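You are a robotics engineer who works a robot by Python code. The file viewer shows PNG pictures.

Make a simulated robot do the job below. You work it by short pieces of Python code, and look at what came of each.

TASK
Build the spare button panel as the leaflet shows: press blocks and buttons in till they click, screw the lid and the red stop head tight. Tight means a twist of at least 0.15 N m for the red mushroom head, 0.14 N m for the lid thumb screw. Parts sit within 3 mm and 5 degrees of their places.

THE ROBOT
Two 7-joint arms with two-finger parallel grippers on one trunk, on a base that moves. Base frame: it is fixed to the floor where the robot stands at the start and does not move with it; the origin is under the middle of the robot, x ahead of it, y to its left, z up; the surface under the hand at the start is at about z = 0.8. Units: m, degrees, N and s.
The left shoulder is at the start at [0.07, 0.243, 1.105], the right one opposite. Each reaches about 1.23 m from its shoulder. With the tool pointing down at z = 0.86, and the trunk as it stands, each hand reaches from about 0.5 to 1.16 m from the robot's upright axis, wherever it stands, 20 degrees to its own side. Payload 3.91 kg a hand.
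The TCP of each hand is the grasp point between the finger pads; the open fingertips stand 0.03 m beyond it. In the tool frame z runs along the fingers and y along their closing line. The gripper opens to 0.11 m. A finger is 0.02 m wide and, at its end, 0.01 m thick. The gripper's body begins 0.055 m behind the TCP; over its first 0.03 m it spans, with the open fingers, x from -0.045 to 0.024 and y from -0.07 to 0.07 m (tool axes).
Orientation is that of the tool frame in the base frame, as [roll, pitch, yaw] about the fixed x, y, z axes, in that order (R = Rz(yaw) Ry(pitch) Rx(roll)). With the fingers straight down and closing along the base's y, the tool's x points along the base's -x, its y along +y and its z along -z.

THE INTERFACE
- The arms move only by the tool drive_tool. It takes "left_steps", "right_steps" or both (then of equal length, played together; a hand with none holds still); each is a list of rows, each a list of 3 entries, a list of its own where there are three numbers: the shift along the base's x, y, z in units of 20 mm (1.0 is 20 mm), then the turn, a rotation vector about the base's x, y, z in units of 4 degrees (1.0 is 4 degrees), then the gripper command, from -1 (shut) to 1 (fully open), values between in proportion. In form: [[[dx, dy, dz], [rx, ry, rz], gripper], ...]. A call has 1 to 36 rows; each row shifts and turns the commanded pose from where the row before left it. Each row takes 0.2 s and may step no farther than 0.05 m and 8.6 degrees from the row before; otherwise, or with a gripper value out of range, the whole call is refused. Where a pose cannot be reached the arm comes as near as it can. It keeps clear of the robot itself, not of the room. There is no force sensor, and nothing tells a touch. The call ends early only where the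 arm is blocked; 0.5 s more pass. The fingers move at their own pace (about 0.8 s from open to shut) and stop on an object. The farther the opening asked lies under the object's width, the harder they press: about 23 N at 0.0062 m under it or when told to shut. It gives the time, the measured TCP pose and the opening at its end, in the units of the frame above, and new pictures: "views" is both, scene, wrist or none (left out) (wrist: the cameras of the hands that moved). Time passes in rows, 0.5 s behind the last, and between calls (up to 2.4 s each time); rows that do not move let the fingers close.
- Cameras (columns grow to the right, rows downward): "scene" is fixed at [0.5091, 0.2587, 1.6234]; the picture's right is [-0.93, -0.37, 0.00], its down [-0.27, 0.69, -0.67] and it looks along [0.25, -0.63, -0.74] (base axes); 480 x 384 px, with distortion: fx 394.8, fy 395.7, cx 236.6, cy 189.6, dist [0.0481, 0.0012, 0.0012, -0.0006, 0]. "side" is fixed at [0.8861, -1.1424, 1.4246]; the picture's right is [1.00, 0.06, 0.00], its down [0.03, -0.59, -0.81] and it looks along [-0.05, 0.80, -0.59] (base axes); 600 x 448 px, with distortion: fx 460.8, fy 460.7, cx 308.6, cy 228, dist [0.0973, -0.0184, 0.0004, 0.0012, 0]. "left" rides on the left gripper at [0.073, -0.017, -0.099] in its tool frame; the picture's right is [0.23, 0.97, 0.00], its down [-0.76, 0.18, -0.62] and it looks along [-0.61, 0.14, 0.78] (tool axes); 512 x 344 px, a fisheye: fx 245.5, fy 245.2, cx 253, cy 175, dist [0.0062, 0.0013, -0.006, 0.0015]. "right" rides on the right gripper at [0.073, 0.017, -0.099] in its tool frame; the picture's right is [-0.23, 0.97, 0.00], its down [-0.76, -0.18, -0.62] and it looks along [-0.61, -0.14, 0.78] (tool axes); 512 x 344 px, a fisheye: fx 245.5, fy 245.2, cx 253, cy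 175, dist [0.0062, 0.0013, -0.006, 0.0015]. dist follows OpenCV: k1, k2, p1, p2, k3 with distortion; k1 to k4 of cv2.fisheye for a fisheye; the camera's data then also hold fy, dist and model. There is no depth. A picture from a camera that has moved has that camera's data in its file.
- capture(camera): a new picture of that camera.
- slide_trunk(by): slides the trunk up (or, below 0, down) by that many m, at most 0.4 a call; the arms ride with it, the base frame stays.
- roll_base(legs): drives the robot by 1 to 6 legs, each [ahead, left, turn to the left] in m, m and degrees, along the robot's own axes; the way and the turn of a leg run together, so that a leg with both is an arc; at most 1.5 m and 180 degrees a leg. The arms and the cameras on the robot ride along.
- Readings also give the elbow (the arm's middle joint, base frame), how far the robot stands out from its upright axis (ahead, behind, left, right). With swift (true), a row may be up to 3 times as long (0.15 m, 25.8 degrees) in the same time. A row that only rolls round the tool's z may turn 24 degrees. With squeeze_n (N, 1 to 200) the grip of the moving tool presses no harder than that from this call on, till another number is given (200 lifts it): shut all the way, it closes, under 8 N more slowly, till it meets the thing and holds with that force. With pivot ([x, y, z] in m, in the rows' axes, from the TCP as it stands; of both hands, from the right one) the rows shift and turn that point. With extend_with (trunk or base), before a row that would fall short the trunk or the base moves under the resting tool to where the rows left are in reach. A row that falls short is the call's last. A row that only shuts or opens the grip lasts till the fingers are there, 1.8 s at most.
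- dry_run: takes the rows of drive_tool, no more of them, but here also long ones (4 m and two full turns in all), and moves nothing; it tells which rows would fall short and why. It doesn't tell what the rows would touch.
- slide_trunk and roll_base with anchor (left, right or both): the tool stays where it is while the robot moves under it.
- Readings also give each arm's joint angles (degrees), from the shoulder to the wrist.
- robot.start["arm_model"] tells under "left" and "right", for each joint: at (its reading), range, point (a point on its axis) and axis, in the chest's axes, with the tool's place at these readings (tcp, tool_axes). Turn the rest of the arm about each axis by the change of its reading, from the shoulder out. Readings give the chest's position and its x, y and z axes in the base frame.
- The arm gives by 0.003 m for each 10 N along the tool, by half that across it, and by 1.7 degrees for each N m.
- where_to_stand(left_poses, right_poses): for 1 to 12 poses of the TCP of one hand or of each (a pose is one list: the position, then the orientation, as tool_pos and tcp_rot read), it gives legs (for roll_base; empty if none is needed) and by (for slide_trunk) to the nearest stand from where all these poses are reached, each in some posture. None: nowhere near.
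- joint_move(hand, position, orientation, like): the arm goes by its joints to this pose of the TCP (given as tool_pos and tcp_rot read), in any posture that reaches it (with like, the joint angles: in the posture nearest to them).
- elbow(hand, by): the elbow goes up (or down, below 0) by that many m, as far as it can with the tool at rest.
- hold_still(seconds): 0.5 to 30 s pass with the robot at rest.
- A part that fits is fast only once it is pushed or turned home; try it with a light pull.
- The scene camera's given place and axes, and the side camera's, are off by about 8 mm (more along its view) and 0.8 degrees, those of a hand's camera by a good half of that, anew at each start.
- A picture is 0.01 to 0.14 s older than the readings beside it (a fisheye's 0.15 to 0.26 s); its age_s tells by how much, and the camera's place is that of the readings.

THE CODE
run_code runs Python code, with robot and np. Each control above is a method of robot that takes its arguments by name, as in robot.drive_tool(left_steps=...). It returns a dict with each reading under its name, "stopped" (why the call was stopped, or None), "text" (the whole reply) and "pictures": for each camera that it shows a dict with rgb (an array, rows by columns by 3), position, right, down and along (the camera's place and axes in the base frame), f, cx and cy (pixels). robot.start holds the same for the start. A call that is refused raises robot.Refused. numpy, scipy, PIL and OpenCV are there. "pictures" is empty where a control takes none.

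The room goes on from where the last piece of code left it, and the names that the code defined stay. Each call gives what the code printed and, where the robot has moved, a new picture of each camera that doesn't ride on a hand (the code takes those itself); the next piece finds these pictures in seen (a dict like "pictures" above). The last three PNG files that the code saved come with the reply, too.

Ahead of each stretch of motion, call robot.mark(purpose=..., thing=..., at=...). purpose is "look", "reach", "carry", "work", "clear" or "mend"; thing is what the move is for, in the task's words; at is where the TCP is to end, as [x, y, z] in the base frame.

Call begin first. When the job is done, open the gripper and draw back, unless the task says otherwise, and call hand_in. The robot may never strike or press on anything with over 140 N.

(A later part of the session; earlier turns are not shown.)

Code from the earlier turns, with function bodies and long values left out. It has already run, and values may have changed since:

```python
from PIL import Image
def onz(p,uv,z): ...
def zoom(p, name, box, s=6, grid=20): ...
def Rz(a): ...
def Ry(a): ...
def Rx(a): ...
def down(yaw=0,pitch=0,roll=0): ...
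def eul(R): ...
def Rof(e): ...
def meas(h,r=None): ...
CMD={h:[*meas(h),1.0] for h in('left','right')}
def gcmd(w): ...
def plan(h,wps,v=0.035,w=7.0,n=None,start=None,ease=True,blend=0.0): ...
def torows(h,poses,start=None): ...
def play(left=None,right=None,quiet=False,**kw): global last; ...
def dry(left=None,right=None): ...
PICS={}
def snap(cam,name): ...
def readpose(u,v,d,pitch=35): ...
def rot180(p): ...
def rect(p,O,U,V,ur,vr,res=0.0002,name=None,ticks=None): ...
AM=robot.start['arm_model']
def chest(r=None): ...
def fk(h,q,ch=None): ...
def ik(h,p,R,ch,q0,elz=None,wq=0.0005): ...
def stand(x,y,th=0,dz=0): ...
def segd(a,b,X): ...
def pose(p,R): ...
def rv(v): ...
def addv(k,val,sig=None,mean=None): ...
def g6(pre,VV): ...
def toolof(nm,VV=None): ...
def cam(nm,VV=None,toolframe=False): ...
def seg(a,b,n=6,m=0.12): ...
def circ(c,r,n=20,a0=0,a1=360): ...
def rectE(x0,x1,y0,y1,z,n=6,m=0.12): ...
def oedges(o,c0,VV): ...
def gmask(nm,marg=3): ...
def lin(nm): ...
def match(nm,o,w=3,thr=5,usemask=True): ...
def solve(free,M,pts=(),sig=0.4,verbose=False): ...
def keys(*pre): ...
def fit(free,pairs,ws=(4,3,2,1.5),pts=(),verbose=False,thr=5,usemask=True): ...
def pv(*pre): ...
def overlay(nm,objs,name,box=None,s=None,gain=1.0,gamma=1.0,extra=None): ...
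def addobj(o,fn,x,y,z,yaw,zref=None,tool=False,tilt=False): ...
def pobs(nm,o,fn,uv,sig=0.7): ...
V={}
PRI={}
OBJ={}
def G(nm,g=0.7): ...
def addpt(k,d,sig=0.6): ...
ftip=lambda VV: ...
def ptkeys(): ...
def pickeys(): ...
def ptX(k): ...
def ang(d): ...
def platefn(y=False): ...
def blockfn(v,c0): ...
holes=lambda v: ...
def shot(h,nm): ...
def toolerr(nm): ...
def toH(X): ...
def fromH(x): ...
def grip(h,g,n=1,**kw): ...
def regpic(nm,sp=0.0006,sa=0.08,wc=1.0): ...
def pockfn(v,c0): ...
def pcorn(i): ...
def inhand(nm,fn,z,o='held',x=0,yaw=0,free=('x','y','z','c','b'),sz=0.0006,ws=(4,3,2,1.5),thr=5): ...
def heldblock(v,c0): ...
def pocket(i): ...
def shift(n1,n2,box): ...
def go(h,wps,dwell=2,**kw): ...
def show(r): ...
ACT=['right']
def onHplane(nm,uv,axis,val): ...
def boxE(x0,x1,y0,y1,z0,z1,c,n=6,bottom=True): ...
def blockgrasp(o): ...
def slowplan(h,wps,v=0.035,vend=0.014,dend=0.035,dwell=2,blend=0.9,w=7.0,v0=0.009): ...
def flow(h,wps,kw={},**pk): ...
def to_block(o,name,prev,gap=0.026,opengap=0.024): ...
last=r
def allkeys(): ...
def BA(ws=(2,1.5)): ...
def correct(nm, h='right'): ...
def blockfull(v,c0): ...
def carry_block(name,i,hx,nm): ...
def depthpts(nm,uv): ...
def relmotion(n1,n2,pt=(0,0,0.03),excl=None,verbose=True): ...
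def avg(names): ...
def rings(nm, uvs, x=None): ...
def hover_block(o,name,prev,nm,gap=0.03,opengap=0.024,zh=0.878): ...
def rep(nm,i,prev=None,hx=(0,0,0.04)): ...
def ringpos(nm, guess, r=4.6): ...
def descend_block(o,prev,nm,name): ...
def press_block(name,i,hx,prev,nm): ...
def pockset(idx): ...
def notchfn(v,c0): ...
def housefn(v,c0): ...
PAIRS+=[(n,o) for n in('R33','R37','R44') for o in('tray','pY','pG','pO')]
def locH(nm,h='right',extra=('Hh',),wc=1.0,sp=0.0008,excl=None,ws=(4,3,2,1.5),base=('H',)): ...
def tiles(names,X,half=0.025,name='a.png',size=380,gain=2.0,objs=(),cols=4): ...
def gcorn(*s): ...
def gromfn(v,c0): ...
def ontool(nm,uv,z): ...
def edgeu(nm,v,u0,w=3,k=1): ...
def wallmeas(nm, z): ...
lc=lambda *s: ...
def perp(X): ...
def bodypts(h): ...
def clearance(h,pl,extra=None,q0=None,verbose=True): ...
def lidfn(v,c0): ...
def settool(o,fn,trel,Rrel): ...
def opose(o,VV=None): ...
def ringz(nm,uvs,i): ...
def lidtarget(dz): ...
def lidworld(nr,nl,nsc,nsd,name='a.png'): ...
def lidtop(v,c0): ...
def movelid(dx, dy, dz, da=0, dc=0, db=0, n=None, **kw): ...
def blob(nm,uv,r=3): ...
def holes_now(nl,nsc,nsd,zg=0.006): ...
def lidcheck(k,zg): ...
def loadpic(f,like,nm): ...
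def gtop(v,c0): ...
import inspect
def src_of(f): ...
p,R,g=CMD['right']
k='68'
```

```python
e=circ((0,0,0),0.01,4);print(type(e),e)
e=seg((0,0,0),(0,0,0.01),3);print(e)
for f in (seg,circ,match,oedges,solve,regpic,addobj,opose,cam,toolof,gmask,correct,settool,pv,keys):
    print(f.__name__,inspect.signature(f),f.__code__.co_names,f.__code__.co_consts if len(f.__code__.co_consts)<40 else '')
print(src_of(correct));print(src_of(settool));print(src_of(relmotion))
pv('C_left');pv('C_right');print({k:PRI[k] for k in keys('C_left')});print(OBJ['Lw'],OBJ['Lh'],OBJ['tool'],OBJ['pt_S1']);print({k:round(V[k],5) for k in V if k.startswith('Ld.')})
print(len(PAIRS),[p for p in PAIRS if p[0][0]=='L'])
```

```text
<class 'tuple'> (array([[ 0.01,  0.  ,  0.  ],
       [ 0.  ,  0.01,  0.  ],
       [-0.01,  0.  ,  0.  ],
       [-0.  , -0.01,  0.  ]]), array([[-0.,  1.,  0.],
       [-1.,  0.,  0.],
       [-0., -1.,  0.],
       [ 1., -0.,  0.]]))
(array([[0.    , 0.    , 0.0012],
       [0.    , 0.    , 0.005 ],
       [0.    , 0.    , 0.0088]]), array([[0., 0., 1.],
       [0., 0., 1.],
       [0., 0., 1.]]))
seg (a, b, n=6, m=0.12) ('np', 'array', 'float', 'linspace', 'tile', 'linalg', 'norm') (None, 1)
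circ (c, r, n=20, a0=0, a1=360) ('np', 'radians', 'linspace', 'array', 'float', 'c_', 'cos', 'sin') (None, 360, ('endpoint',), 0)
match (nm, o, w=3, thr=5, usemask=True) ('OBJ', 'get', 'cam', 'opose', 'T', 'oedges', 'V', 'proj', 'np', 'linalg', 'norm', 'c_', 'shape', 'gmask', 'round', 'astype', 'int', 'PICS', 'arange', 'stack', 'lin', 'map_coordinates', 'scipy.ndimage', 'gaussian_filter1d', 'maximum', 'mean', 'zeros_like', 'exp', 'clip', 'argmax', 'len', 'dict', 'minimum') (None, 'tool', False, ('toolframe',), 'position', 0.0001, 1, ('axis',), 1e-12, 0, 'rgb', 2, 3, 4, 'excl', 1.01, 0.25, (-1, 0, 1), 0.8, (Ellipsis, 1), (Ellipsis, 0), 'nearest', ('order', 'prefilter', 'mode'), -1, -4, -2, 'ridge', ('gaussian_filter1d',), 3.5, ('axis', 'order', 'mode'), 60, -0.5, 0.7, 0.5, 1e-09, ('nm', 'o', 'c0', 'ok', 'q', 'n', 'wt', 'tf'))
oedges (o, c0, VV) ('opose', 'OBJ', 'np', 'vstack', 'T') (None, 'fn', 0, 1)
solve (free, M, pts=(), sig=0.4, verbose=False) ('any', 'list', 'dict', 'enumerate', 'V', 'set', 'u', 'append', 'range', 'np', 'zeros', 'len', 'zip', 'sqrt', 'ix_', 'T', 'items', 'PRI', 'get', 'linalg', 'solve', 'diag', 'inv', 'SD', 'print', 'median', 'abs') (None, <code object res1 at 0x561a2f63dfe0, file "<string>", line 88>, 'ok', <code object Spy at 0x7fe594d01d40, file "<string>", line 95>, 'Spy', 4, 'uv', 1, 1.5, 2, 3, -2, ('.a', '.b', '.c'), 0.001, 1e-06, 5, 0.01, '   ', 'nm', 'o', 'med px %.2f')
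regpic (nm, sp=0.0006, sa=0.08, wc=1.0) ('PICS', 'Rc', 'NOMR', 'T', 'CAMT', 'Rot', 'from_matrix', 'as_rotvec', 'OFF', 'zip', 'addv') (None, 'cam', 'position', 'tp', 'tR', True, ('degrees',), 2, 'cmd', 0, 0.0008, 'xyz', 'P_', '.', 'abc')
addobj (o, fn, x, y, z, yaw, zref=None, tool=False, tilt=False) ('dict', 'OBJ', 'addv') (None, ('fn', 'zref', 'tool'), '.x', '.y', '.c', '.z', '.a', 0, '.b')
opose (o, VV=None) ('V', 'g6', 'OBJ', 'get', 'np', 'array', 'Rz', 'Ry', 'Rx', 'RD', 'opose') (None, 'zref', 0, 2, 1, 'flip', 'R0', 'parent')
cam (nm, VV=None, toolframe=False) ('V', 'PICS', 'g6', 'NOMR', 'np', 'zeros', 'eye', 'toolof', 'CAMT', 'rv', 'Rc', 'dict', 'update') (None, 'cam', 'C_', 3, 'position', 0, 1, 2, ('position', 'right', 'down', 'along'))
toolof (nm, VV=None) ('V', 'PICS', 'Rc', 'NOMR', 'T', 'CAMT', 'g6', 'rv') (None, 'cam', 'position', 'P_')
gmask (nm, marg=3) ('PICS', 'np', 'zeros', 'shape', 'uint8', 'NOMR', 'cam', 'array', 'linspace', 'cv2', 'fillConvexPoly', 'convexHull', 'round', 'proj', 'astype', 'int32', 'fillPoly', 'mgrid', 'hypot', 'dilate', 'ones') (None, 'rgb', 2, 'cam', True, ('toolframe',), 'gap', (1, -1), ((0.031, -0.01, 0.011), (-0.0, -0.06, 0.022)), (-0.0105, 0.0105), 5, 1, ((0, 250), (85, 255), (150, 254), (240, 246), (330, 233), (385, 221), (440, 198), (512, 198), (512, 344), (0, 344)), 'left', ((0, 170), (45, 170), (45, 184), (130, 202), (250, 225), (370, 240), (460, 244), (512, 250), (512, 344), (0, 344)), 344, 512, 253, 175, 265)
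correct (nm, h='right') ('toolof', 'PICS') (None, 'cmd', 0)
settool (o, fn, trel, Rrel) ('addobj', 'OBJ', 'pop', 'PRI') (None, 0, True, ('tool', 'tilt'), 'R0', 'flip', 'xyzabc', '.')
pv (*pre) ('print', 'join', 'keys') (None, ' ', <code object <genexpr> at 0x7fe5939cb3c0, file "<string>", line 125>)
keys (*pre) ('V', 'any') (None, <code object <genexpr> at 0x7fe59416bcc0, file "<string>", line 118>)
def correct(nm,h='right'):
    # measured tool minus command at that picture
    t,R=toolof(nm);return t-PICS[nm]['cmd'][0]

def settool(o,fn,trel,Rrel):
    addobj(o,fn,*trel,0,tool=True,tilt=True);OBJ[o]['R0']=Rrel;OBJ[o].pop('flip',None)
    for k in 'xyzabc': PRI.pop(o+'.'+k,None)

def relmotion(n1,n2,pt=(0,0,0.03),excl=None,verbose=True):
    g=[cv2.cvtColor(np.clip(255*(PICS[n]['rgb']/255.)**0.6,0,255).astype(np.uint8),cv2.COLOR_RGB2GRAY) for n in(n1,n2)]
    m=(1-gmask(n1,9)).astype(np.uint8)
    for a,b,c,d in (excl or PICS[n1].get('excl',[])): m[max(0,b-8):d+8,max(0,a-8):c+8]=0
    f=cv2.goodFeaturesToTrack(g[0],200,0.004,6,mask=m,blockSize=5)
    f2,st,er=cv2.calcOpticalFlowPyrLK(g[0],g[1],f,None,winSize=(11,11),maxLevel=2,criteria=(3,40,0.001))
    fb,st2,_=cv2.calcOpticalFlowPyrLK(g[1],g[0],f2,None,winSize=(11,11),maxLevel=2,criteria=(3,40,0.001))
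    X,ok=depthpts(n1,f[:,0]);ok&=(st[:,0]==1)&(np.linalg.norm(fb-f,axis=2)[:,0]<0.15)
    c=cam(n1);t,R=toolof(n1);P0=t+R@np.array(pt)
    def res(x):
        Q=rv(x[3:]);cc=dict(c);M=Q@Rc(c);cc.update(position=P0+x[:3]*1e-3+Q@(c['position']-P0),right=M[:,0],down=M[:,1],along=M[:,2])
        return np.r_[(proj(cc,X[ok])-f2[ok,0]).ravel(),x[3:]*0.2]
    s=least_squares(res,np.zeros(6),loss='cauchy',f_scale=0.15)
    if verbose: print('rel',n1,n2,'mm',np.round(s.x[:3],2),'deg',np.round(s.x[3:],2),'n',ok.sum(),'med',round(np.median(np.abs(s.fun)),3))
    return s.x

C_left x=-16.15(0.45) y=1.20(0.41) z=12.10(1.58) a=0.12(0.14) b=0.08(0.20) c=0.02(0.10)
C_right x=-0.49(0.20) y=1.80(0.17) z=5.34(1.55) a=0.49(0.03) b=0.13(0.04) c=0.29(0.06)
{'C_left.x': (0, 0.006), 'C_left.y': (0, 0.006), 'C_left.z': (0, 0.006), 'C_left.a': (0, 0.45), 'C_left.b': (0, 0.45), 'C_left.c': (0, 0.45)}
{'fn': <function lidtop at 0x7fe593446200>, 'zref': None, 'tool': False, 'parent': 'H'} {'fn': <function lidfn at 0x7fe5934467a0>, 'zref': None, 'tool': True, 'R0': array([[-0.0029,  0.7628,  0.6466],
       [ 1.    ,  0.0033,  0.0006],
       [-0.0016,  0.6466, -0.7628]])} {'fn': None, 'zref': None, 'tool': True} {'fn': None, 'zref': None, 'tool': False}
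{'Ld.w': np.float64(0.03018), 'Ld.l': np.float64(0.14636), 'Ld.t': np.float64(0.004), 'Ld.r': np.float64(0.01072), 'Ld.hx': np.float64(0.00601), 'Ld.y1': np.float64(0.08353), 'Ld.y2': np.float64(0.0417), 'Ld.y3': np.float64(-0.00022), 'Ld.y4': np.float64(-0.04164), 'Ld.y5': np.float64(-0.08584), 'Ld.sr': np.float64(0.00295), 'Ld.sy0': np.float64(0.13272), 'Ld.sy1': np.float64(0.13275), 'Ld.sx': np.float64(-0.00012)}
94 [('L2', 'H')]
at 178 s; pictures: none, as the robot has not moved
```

```python
def cylE(r,z0,z1,c0,top=True,bot=True,side=True,n=24,cx=0,cy=0):
    a=np.degrees(np.arctan2(c0[1]-cy,c0[0]-cx));d=np.hypot(c0[0]-cx,c0[1]-cy);hw=np.degrees(np.arccos(min(1,r/max(d,1e-6))))
    E=[]
    if top: E.append(circ((cx,cy,z1),r,n))
    if bot: E.append(circ((cx,cy,z0),r,n//3,a-0.85*hw,a+0.85*hw))
    if side:
        for s in(1,-1):
            x,y=cx+r*np.cos(np.radians(a+s*hw)),cy+r*np.sin(np.radians(a+s*hw));E.append(seg((x,y,z0),(x,y,z1),3,0.25))
    return E
def screwfn(v,c0): return cylE(v['Sc.r'],-v['Sc.h'],0,c0,bot=False)
def screwtop(v,c0): return [circ((0,0,0),v['Sc.r'],24)]
def holderfn(v,c0):
    w,l=v['Bh.w'],v['Bh.l']
    return [seg((s*w,-l,0),(s*w,l,0),16,0.04) for s in(1,-1)]+[seg((-w,s*l,0),(w,s*l,0),16,0.04) for s in(1,-1)]
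def capfn(v,c0): return [circ((0,0,0),v['Bt.r'],24)]
addv('Sc.r',0.0095,0.002);addv('Sc.h',0.013,0.003);addv('Bh.w',0.0895,0.003);addv('Bh.l',0.0895,0.003);addv('Bt.r',0.012,0.002)
addobj('B',holderfn,0.781,-0.0733,0.823,-6.5)
addobj('S1',screwfn,0.8406,-0.0807,0.839,0);addobj('S2',screwfn,0.8469,-0.0207,0.839,0,zref='S1.z')
addobj('bGr',capfn,0.787,-0.014,0.837,0)
X=onz(cam('L2'),(177,37),0.837)[0];print(X);addobj('bWh',capfn,X[0],X[1],0.837,0,zref='bGr.z')
print([n for n in ['L0','L1','L2','L68','R46','sc0','sd0','sc1','sd1','LA','LB'] if 'P_%s.x'%n in V],[ (n,PICS[n]['cam']) for n in ['sc0','sd0']])
print(opose('S2'),OBJ['S2'],OBJ['pG'])
tiles(['L0','L1','L2','R46','sd0','sc0'],np.array([0.781,-0.073,0.83]),half=0.11,size=560,gain=1.0,objs=['B','S1','S2','bGr','bWh'],cols=3)
for h in('left','right'): print([np.round(j['range']) for j in AM[h]['joints']] if 'joints' in AM[h] else AM[h].keys())
print(last['left_joint angles'])
```

```text
[ 0.7188 -0.0686  0.837 ]
['L0', 'L1', 'L2', 'L68', 'R46', 'LA', 'LB'] [('sc0', 'scene'), ('sd0', 'side')]
(array([ 0.8469, -0.0207,  1.678 ]), array([[1., 0., 0.],
       [0., 1., 0.],
       [0., 0., 1.]])) {'fn': <function screwfn at 0x7fe5936f23e0>, 'zref': 'S1.z', 'tool': False} {'fn': <function platefn.<locals>.f at 0x7fe5936828e0>, 'zref': 'Z.tray', 'tool': False}
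dict_keys(['at', 'range', 'point', 'axis', 'slides', 'tcp', 'tool_axes'])
dict_keys(['at', 'range', 'point', 'axis', 'slides', 'tcp', 'tool_axes'])
[96.3, 61.3, -84.6, 126.6, -81.3, 96.4, -120.3]
at 178 s; pictures: a.png
```

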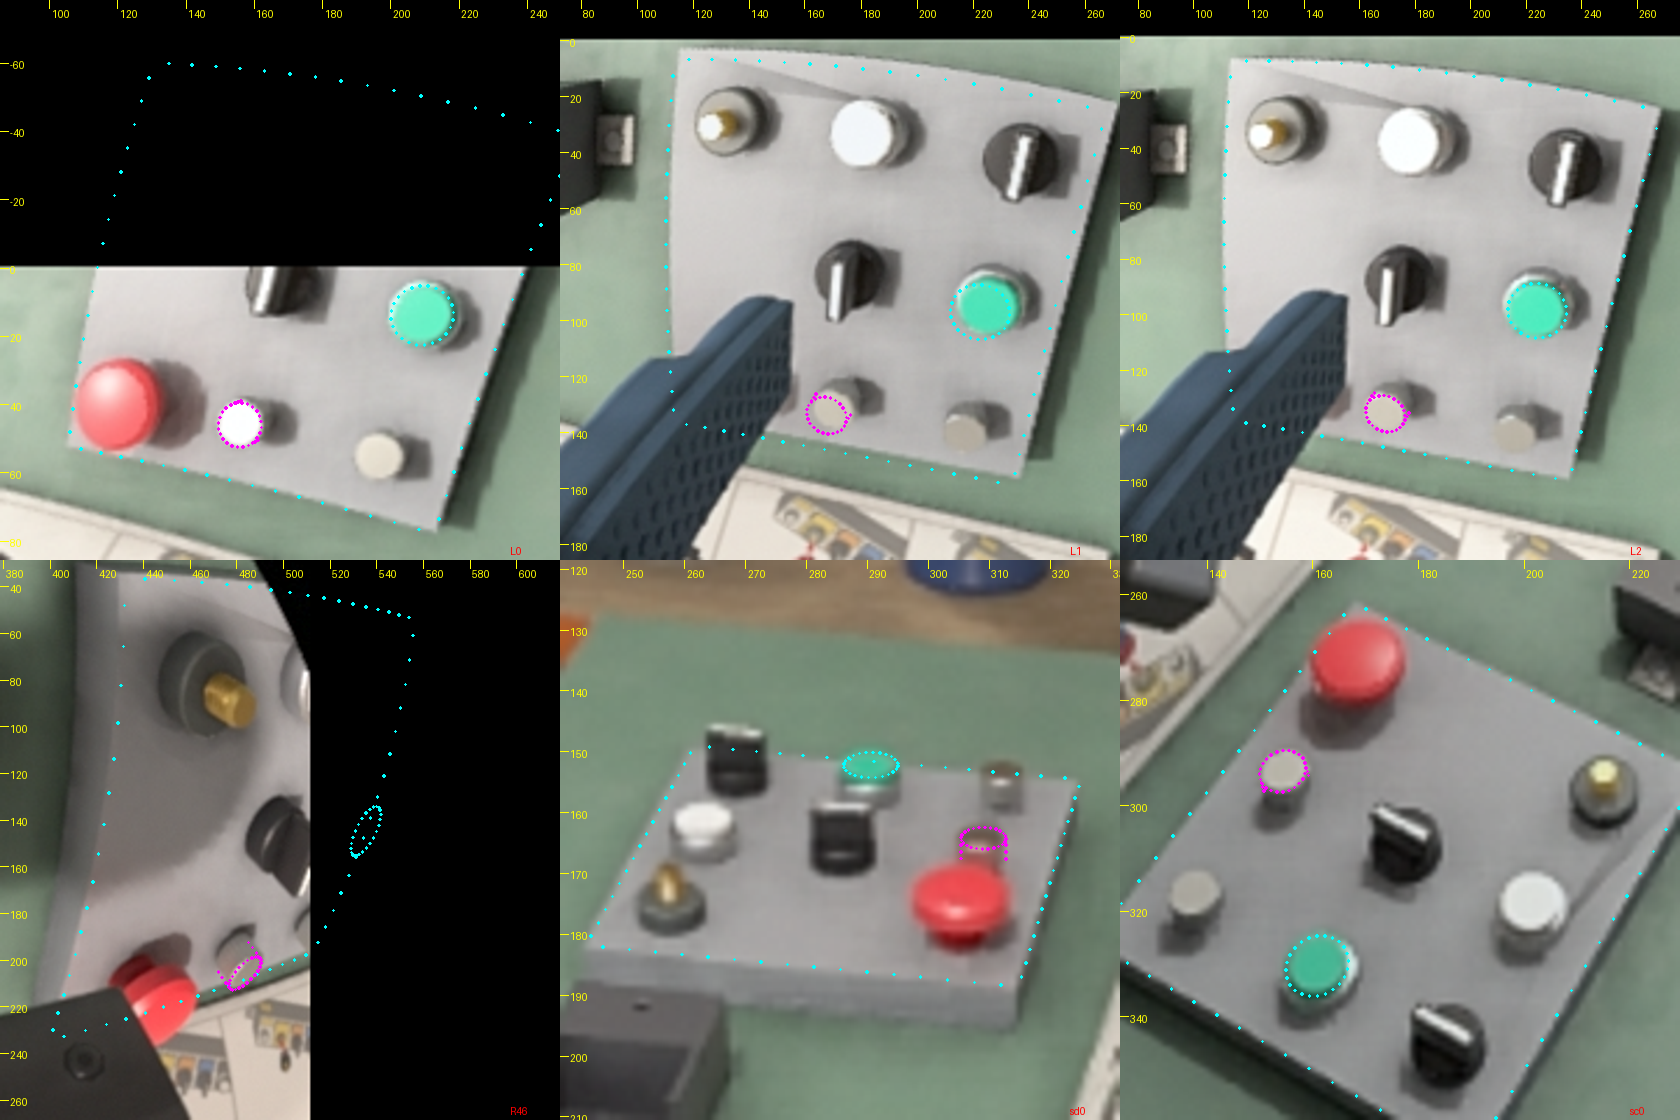

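```python
print([k for k in keys('S2')])
def selfn(v,c0):
    E=cylE(v['Se.r'],0,v['Se.h0'],c0,n=24)
    w,l,h=v['Se.w'],v['Se.l'],v['Se.h']
    return E+[seg((-l,s*w,h),(l,s*w,h),6) for s in(1,-1)]+[seg((s*l,-w,h),(s*l,w,h),2,0.3) for s in(1,-1)]
def btnfn(v,c0): return [circ((0,0,v['Bt.h']),v['Bt.r'],24)]+cylE(v['Bt.R'],0,v['Bt.h0'],c0,top=False)
def stopfn(v,c0): return cylE(v['St.R'],0,v['St.h0'],c0)+cylE(v['St.r'],v['St.h0'],v['St.h'],c0,n=12,bot=False)
def redfn(v,c0): return [circ((0,0,v['Rd.h']),v['Rd.R'],28)]
def screwfn(v,c0): return cylE(v['Sc.r'],v['Sc.z0'],v['Sc.h'],c0,bot=False)
for k,v,s in(('Sc.h',0.016,0.003),('Sc.z0',0.002,0.001),('Se.r',0.0145,0.002),('Se.h0',0.008,0.003),('Se.w',0.003,0.001),('Se.l',0.013,0.002),('Se.h',0.024,0.004),('Bt.h',0.014,0.003),('Bt.R',0.0145,0.002),('Bt.h0',0.008,0.002),('St.R',0.0145,0.002),('St.h0',0.008,0.003),('St.r',0.005,0.001),('St.h',0.024,0.004),('Rd.h',0.022,0.004),('Rd.R',0.02,0.002)): addv(k,v,s)
tB,RB_=opose('B')
for o,fn,i,j in(('S1',screwfn,1,0),('S2',screwfn,1,1),('bGr',btnfn,0,1),('bWh',btnfn,-1,0),('seA',selfn,-1,1),('seB',selfn,0,0),('stp',stopfn,-1,-1),('red',redfn,1,-1)):
    X=tB+RB_@np.array([i*0.06,j*0.06,0])
    for k in keys(o+'.'): V.pop(k)
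    V.pop(o+'.z',None)
    addobj(o,fn,X[0],X[1],0,-6.5,zref='B.z')
print(keys('S2'),opose('S2')[0])
HP=['S1','S2','bGr','bWh','seA','seB','stp','red']
tiles(['L0','L1','L2','R46','sd0','sc0'],np.array([0.781,-0.073,0.83]),half=0.11,size=560,gain=1.0,objs=['B']+HP,cols=3)
print(AM['left']['range'])
for nmh,X in(('left hole',fromH([-0.0004,0.1327,0.04])),('right hole',fromH([-0.0004,-0.1327,0.04])),('S2',np.array([0.8469,-0.0207,0.855]))):
    q=np.array(last['left_joint angles'])
    for yaw in(-6,-40,-70,-100):
        q,e,a,_=ik('left',X,down(yaw),chest(),q);print(nmh,yaw,np.round(q),round(e,4),round(a,2))
    q=np.array(last['left_joint angles'])
    for yaw in(-6,60,120,180,240,270,300,330):
        q,e,a,_=ik('left',X,down(yaw),chest(),q)
        if yaw>=240: print(nmh,yaw,np.round(q),round(e,4),round(a,2))
```

```text
['S2.x', 'S2.y', 'S2.c', 'S2.z']
['S2.x', 'S2.y', 'S2.c', 'S2.z'] [ 0.8474 -0.0205  0.823 ]
[[-66.0, 170.0], [-23.0, 147.0], [-147.0, 147.0], [2.0, 144.0], [-164.0, 164.0], [-115.0, 115.0], [-172.0, 172.0]]
left hole -6 [ 87.  34. -90. 125. -93.  90. -95.] 0.0 0.0
left hole -40 [  88.   34.  -91.  125.  -93.   89. -129.] 0.0 0.0
left hole -70 [  88.   34.  -91.  125.  -92.   89. -159.] 0.0 0.0
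left hole -100 [ 132.   13. -139.  131.  -90.   39. -169.] 0.0337 11.8
left hole 240 [ 83.  34. -85. 125. -95.  94. 151.] 0.0 0.0
left hole 270 [  60.   30.  -61.  124. -106.  112.  169.] 0.0189 5.38
left hole 300 [  38.   26.  -41.  125. -127.  112.  169.] 0.0779 22.95
left hole 330 [  14.    3.  -20.  130. -161.  112.  169.] 0.106 33.18
right hole -6 [ 88.   5. -91. 107. -92.  89. -84.] 0.0 0.0
right hole -40 [  88.    5.  -92.  107.  -92.   89. -118.] 0.0 0.0
right hole -70 [  89.    5.  -92.  107.  -92.   89. -148.] 0.0 0.0
right hole -100 [  95.    4.  -98.  109.  -90.   82. -169.] 0.0167 5.87
right hole 240 [ 82.   4. -86. 107. -96.  96. 162.] 0.0 0.0
right hole 270 [  59.    1.  -65.  105. -118.  112.  169.] 0.0413 12.33
right hole 300 [  29.  -11.  -45.  110. -161.  112.  169.] 0.086 26.13
right hole 330 [  21.  -16.  -32.  110. -161.  112.  169.] 0.1059 40.84
S2 -6 [  86.   52.  -91.  114.  -94.   87. -124.] 0.0 0.0
S2 -40 [  87.   52.  -92.  114.  -94.   87. -158.] 0.0 0.0
S2 -70 [ 121.   40. -137.  120.  -90.   58. -169.] 0.0313 11.54
S2 -100 [ 124.   33. -144.  127. -111.   49. -169.] 0.0746 25.15
S2 240 [ 82.  52. -86. 114. -95.  90. 122.] 0.0 0.0
S2 270 [ 81.  52. -85. 114. -96.  90. 152.] 0.0 0.0
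S2 300 [  49.   42.  -44.  113. -113.  112.  169.] 0.0177 5.26
S2 330 [  28.   27.  -17.  115. -141.  112.  169.] 0.073 22.06
at 178 s; pictures: a.png
```

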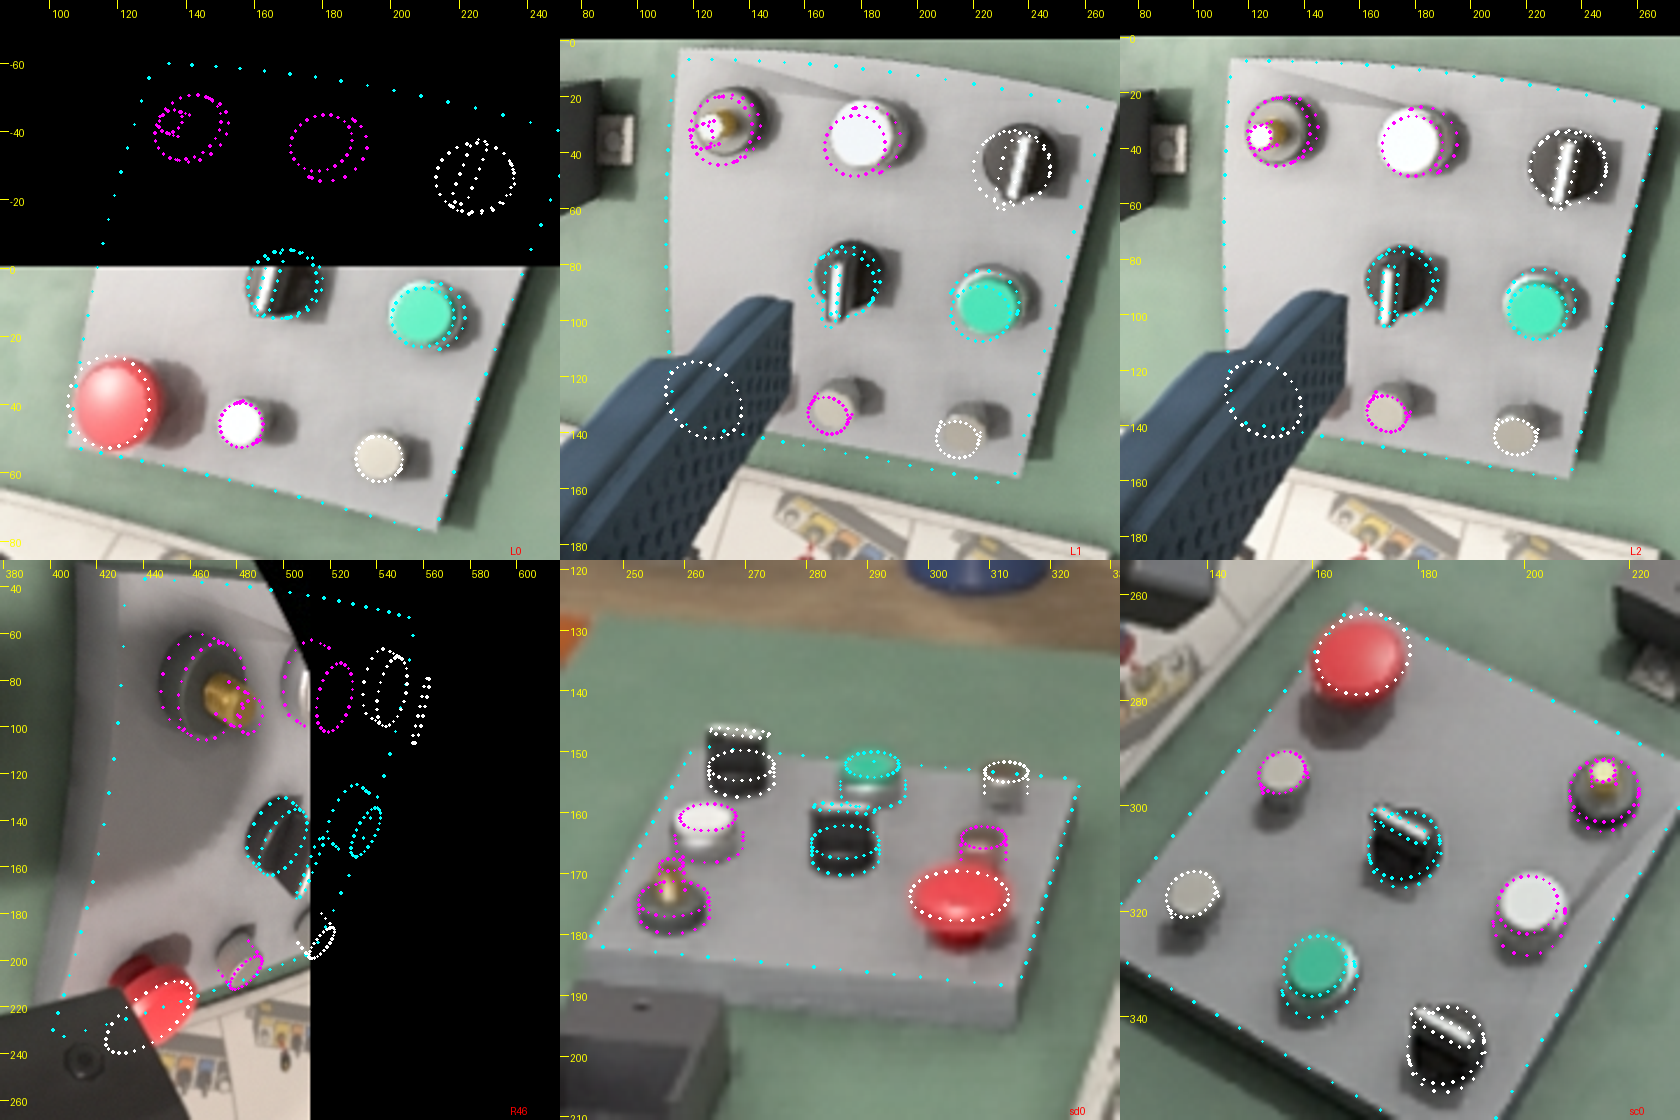

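```python
DIM=keys('Sc.','Se.','Bt.','St.','Rd.','Bh.')
def okeys(os_,ax='xy'): return [o+'.'+a for o in os_ for a in ax]
for n in('L0','L1','L2'): print(n,PICS[n].get('excl'),[ (k,np.round(PRI[k],4)) for k in keys('P_'+n+'.')][:1]);pv('P_'+n+'.')
BP=[(n,o) for n in('L0','L1','L2','sc0','sd0') for o in ['B']+HP if not(n=='L0' and o in('stp','bWh','seA')) and not(n in('L1','L2') and o=='red')]+[('R46',o) for o in('stp','S1','B')]
fit(keys('P_L1.'),[p for p in BP if p[0]=='L1'],ws=(4,3,2))
fit(okeys(['B'],'xyzc')+okeys(HP)+okeys(['seA','seB'],'c')+DIM+keys('P_L1.','P_L0.'),BP,ws=(3,2,1.5,1.5))
pv('B.','S1.','S2.','bGr.','bWh.','seA.','seB.','stp.','red.');pv('Sc.','Se.','Bt.','St.','Rd.','Bh.');pv('P_L1.','P_L0.')
tB,RB_=opose('B')
for o in HP: print(o,np.round((opose(o)[0]-tB)@RB_*1e3,1))
tiles(['L0','L1','L2','R46','sd0','sc0'],np.array([0.781,-0.073,0.83]),half=0.11,size=560,gain=1.0,objs=['B']+HP,cols=3)
```

```text
L0 None []
P_L0. 
L1 None []
P_L1. 
L2 None []
P_L2. 
B. 
S1. 
S2. 
bGr. 
bWh. 
seA. 
seB. 
stp. 
red. 
Sc. 
Se. 
Bt. 
St. 
Rd. 
Bh. 
P_L1. 
P_L0. 
S1 [60.3 -0.4  0. ]
S2 [60.1 59.8  0. ]
bGr [-0.2 59.   0. ]
bWh [-60.1  -1.5   0. ]
seA [-59.4  59.2   0. ]
seB [0.  0.3 0. ]
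stp [-59.8 -59.8   0. ]
red [ 61.6 -56.1   0. ]
at 178 s; pictures: a.png
```

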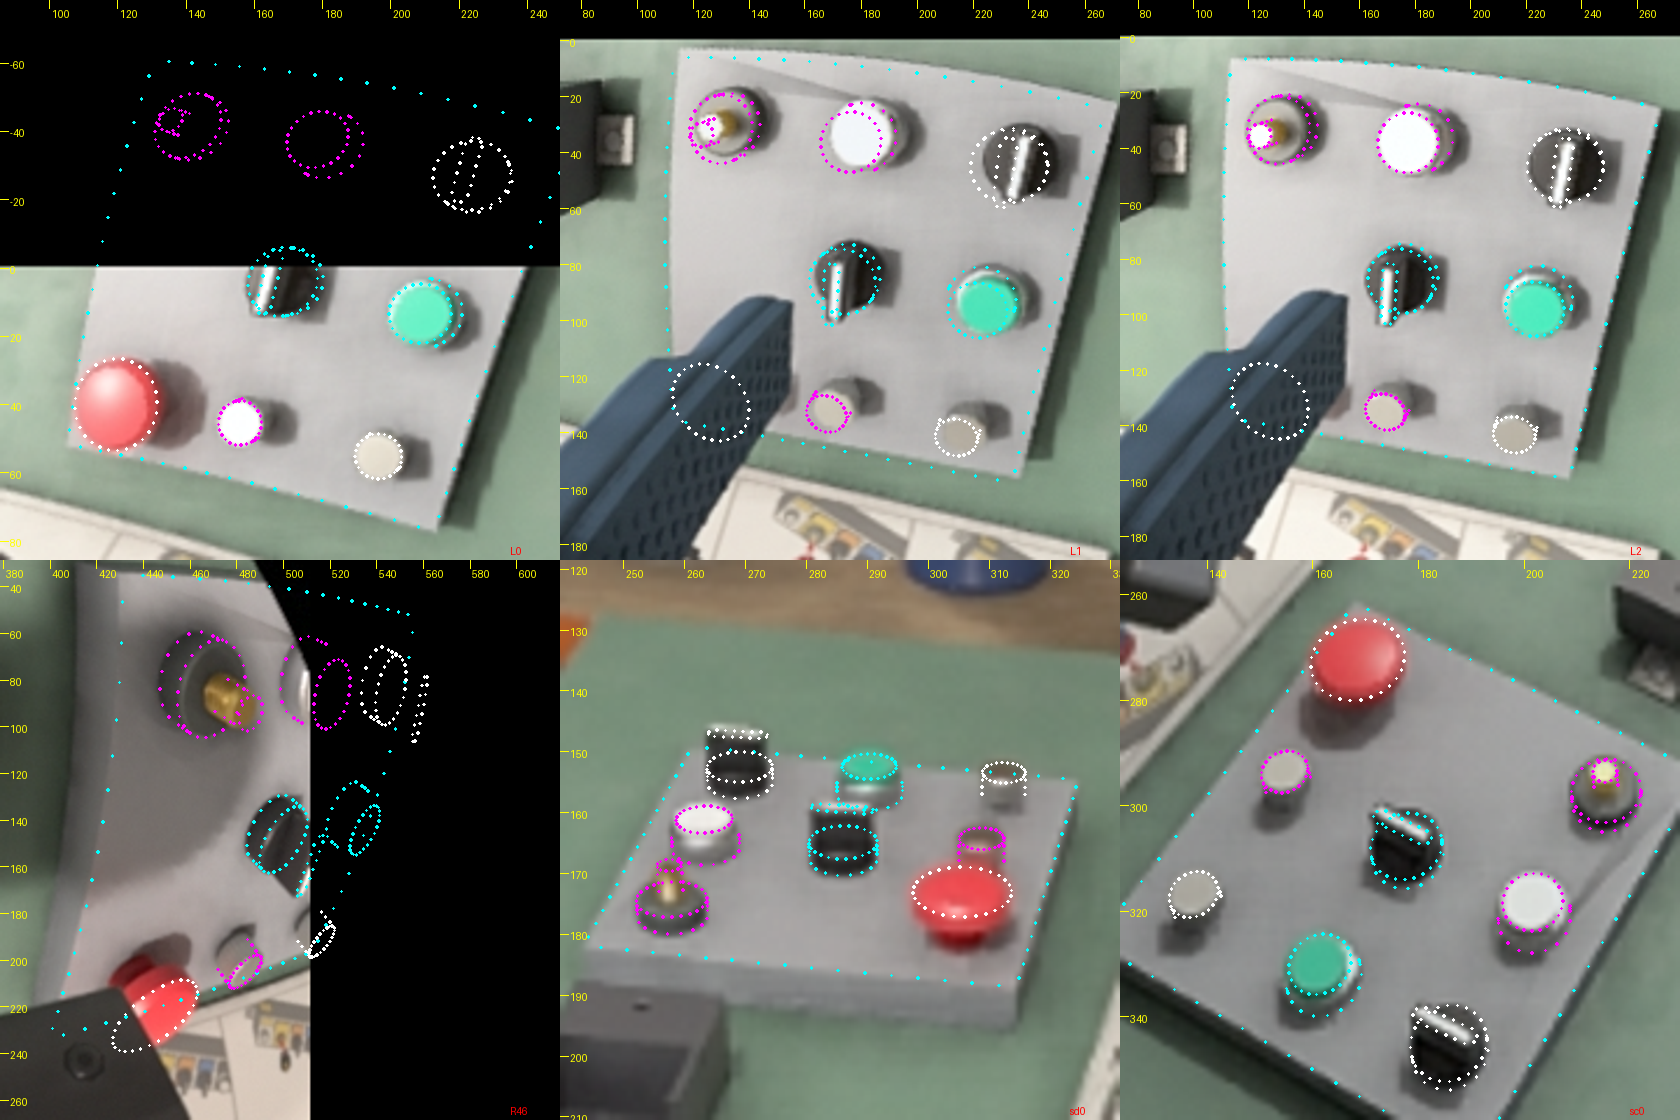

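```python
DIM=keys('Sc','Se','Bt','St','Rd','Bh')
for n in('L0','L1','L2'): print(n,[ (k,np.round(PRI[k],4)) for k in keys('P_'+n)]);pv('P_'+n)
BP=[p for p in BP if p[0]!='L1']
fit(okeys(['B'],'xyzc')+okeys(HP)+okeys(['seA','seB'],'c')+DIM+keys('P_L0'),BP,ws=(3,2,1.5,1.5))
pv('B',*HP);pv('Sc','Se','Bt','St','Rd','Bh');pv('P_L0')
tB,RB_=opose('B')
for o in HP: print(o,np.round((opose(o)[0]-tB)@RB_*1e3,1))
tiles(['L0','L2','R46','sd0','sc0'],np.array([0.781,-0.073,0.83]),half=0.11,size=560,gain=1.0,objs=['B']+HP,cols=3)
```

```text
L0 [('P_L0.x', array([-0.0005,  0.0008])), ('P_L0.y', array([-0.    ,  0.0008])), ('P_L0.z', array([-0.0008,  0.0008])), ('P_L0.a', array([0.0481, 0.08  ])), ('P_L0.b', array([-0.0048,  0.08  ])), ('P_L0.c', array([-0.0358,  0.08  ]))]
P_L0 x=-0.70(0.65) y=-0.84(0.63) z=-0.69(0.74) a=0.02(0.07) b=0.00(0.08) c=-0.06(0.08)
L1 [('P_L1.x', array([-0.0007,  0.0008])), ('P_L1.y', array([0.001 , 0.0008])), ('P_L1.z', array([-0.0001,  0.0008])), ('P_L1.a', array([0.0656, 0.08  ])), ('P_L1.b', array([-0.0435,  0.08  ])), ('P_L1.c', array([0.0346, 0.08  ]))]
P_L1 x=-0.72(0.80) y=0.98(0.80) z=-0.12(0.80) a=0.07(0.08) b=-0.04(0.08) c=0.03(0.08)
L2 [('P_L2.x', array([-0.0016,  0.0008])), ('P_L2.y', array([0.0002, 0.0008])), ('P_L2.z', array([-0.0005,  0.0008])), ('P_L2.a', array([-0.0458,  0.08  ])), ('P_L2.b', array([0.0177, 0.08  ])), ('P_L2.c', array([0.0925, 0.08  ]))]
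P_L2 x=-1.78(0.56) y=0.03(0.55) z=-0.93(0.64) a=-0.03(0.07) b=0.02(0.08) c=0.13(0.07)
B l=15.35(0.04) w=6.83(0.03) h=21.92(0.09) x=780.00(0.08) y=-73.92(0.07) c=-6.44(0.05) z=822.29(0.09)
S1 x=839.18(0.12) y=-80.67(0.12) c=-6.50(0.00) z=0.00(0.00)
S2 x=845.74(0.13) y=-21.07(0.11) c=-6.50(0.00) z=0.00(0.00)
bGr x=786.14(0.10) y=-15.27(0.10) c=-6.50(0.00) z=0.00(0.00)
bWh x=719.99(0.11) y=-68.16(0.12) c=-6.50(0.00) z=0.00(0.00)
seA x=727.41(0.09) y=-7.92(0.07) c=-6.29(1.01) z=0.00(0.00)
seB x=780.57(0.10) y=-74.74(0.09) c=-6.70(1.03) z=0.00(0.00)
stp x=713.92(0.06) y=-126.98(0.07) c=-6.50(0.00) z=0.00(0.00)
red x=834.60(0.16) y=-136.35(0.18) c=-6.50(0.00) z=0.00(0.00)
Sc r=9.22(0.05) h=17.75(0.20) z0=2.00(1.00)
Se r=14.30(0.05) h0=8.26(0.25) w=1.86(0.08) l=11.61(0.14) h=24.47(0.23)
Bt r=11.86(0.06) h=15.24(0.20) R=13.67(0.10) h0=8.00(2.00)
St R=14.40(0.06) h0=9.64(0.15) r=4.97(0.08) h=22.74(0.16)
Rd h=22.62(0.24) R=19.84(0.10)
Bh w=89.76(0.07) l=89.97(0.07)
P_L0 x=-0.95(0.35) y=-1.35(0.32) z=-1.31(0.44) a=0.01(0.07) b=0.01(0.07) c=-0.07(0.06)
S1 [59.6 -0.1  0. ]
S2 [59.4 59.9  0. ]
bGr [-0.5 59.   0. ]
bWh [-60.3  -1.    0. ]
seA [-59.7  59.7   0. ]
seB [ 0.7 -0.7  0. ]
stp [-59.7 -60.1   0. ]
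red [ 61.3 -55.9   0. ]
at 178 s; pictures: a.png
```

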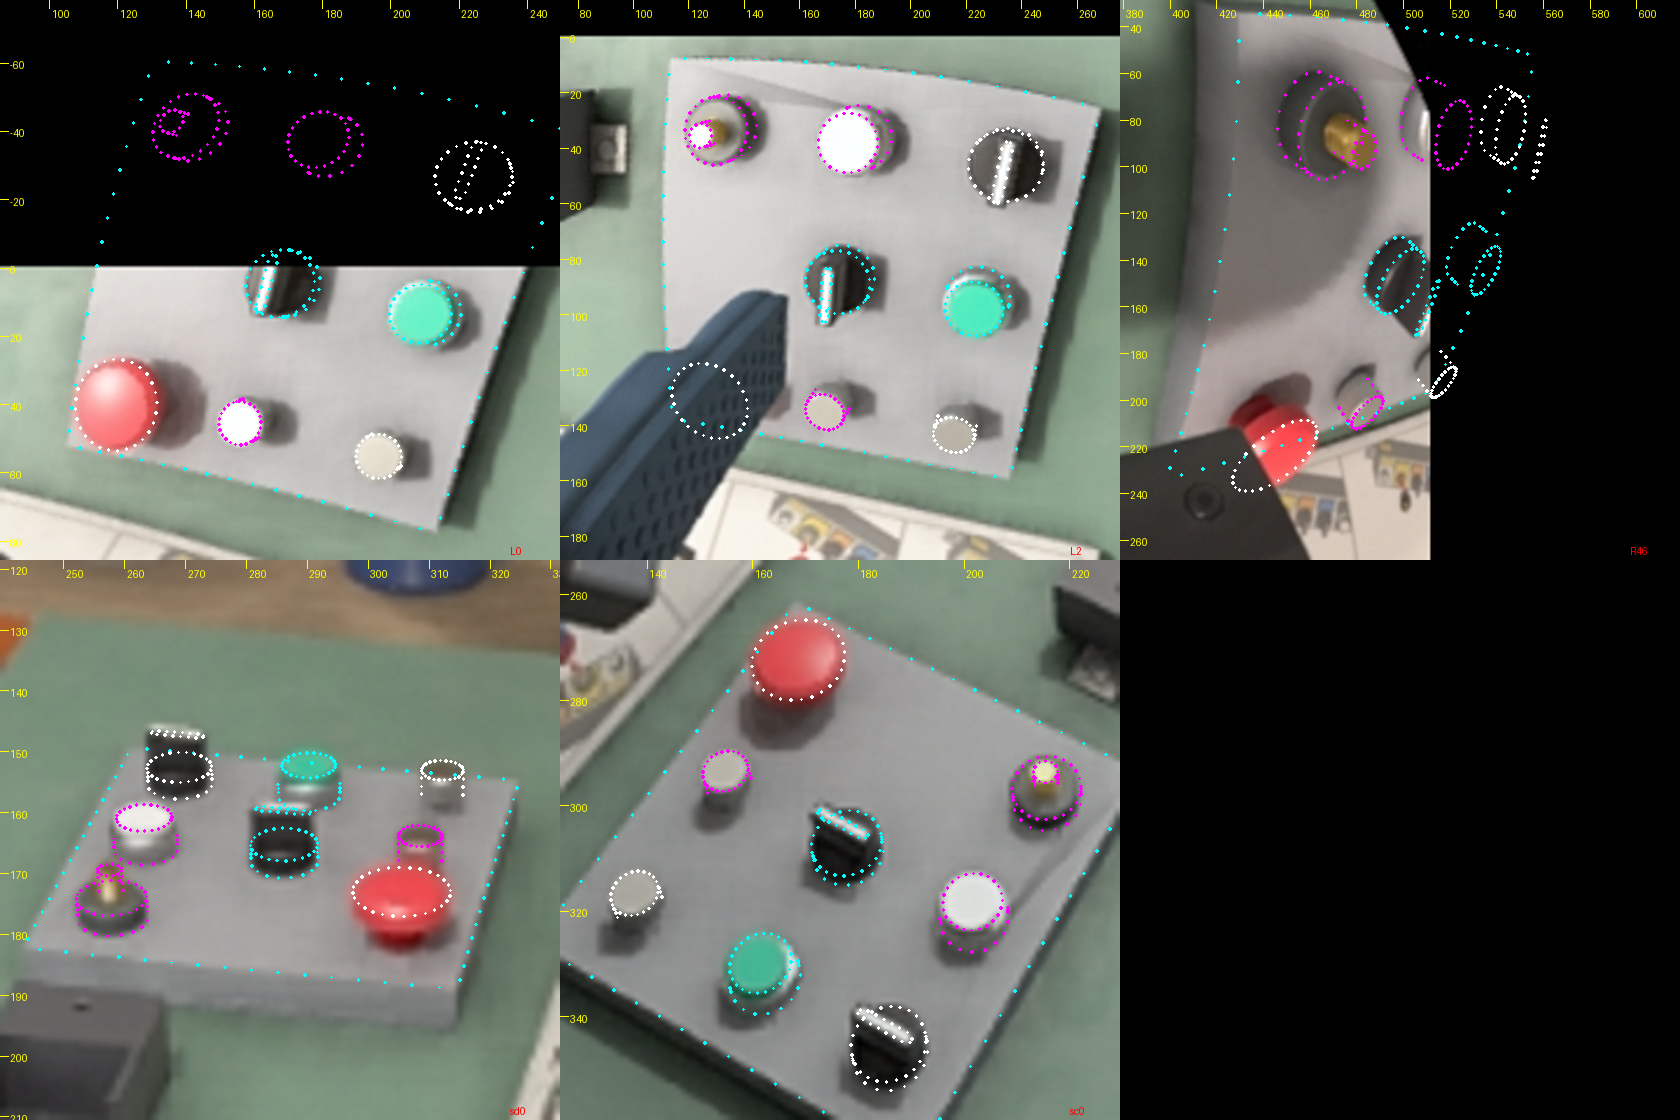

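```python
ACT[:]=['left','right']
def plategrasp(o,dz=0.0):
    t,R=opose(o);yaw=V[o+'.c'];c=t+R@np.array([-0.007,0,0]);return np.array([c[0],c[1],V['Z.tray']+0.0295+dz]),down(yaw-90)
pP,RP=plategrasp('pG',0.045);print(pP,eul(RP))
p,R,g=CMD['right']
plR=slowplan('right',[(p+[0,-0.02,0.05],R,g),(np.array([0.86,-0.58,0.925]),RP,gcmd(0.062)),(pP,RP,gcmd(0.062))],v=0.035)
S=opose('S2')[0]+[0,0,V['Sc.h']]
pH=S+[0,0,0.0295+0.022]
plL=slowplan('left',[(pH+[-0.012,0,0.035],down(80),gcmd(0.036)),(pH,down(100),gcmd(0.036))],v=0.03,w=8.0)
print(len(plR),len(plL))
clearance('right',plR);clearance('left',plL)
print(dry(left=plL,right=plR+[plR[-1]]*(len(plL)-len(plR))) if len(plL)>=len(plR) else dry(left=plL+[plL[-1]]*(len(plR)-len(plL)),right=plR))
```

```text
[ 0.913  -0.6323  0.8842] [180.       0.      96.9024]
17 17
min hand-leaflet 0.126 hand-wall 0.215 forearm axis-leaflet 0.260 lowest 0.847 elbow z 1.086 ikerr 0.0000 [  96.   60. -100.  102.  -88.   84.  -56.]
min hand-leaflet 0.046 hand-wall 0.349 forearm axis-leaflet 0.213 lowest 0.862 elbow z 1.103 ikerr 0.0000 [ 90.  52. -92. 114. -91.  89. -17.]
every row is in reach
{'stopped': None, 'text': 'every row is in reach', 'every row is in reach': '', 'pictures': {}}
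at 178 s; pictures: scene, side
```

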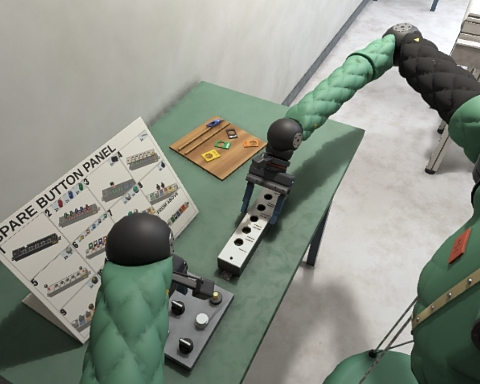

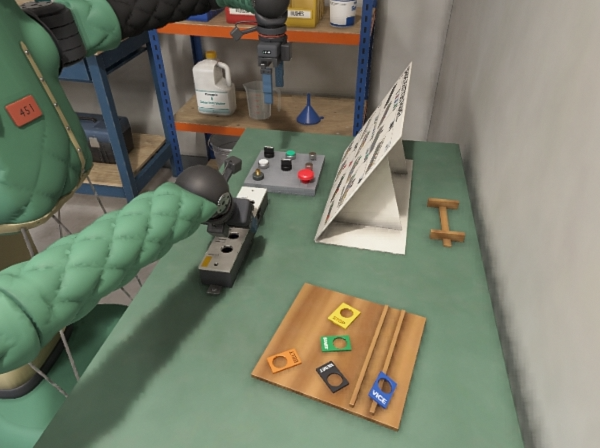

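```python
robot.mark(purpose='reach',thing='lid thumb screw',at=[float(x) for x in pH])
play(left=plL,right=plR)
shot('left','L69');shot('right','R69');snap('scene','sc69');snap('side','sd69')
overlay('L69',['B']+HP,'a.png',(0,0,512,260),3,gamma=0.8)
zoom(G('L69',0.8),'b.png',(190,80,330,220),7,10)
Image.fromarray(np.asarray(G('R69',0.8)).astype(np.uint8)).resize((1024,688),Image.BICUBIC).save('c.png')
```

```text
t 182.3 stopped None
  left [ 0.8474 -0.0215  0.8919] gap 0.0359 err mm [ 1.7 -0.4  0.4] deg [-0.3  0.1 -0.1] q [ 89.  52. -91. 114. -91.  88. -18.] elb [0.5736, 0.4048, 1.099]
  right [ 0.9146 -0.6317  0.8838] gap 0.0624 err mm [ 1.6  0.6 -0.4] deg [-0.   0.1 -0.1] q [  96.   60. -100.  102.  -88.   84.  -56.] elb [0.5073, -0.9337, 1.1299]
at 182 s; pictures: scene, side, a.png, b.png, c.png
```

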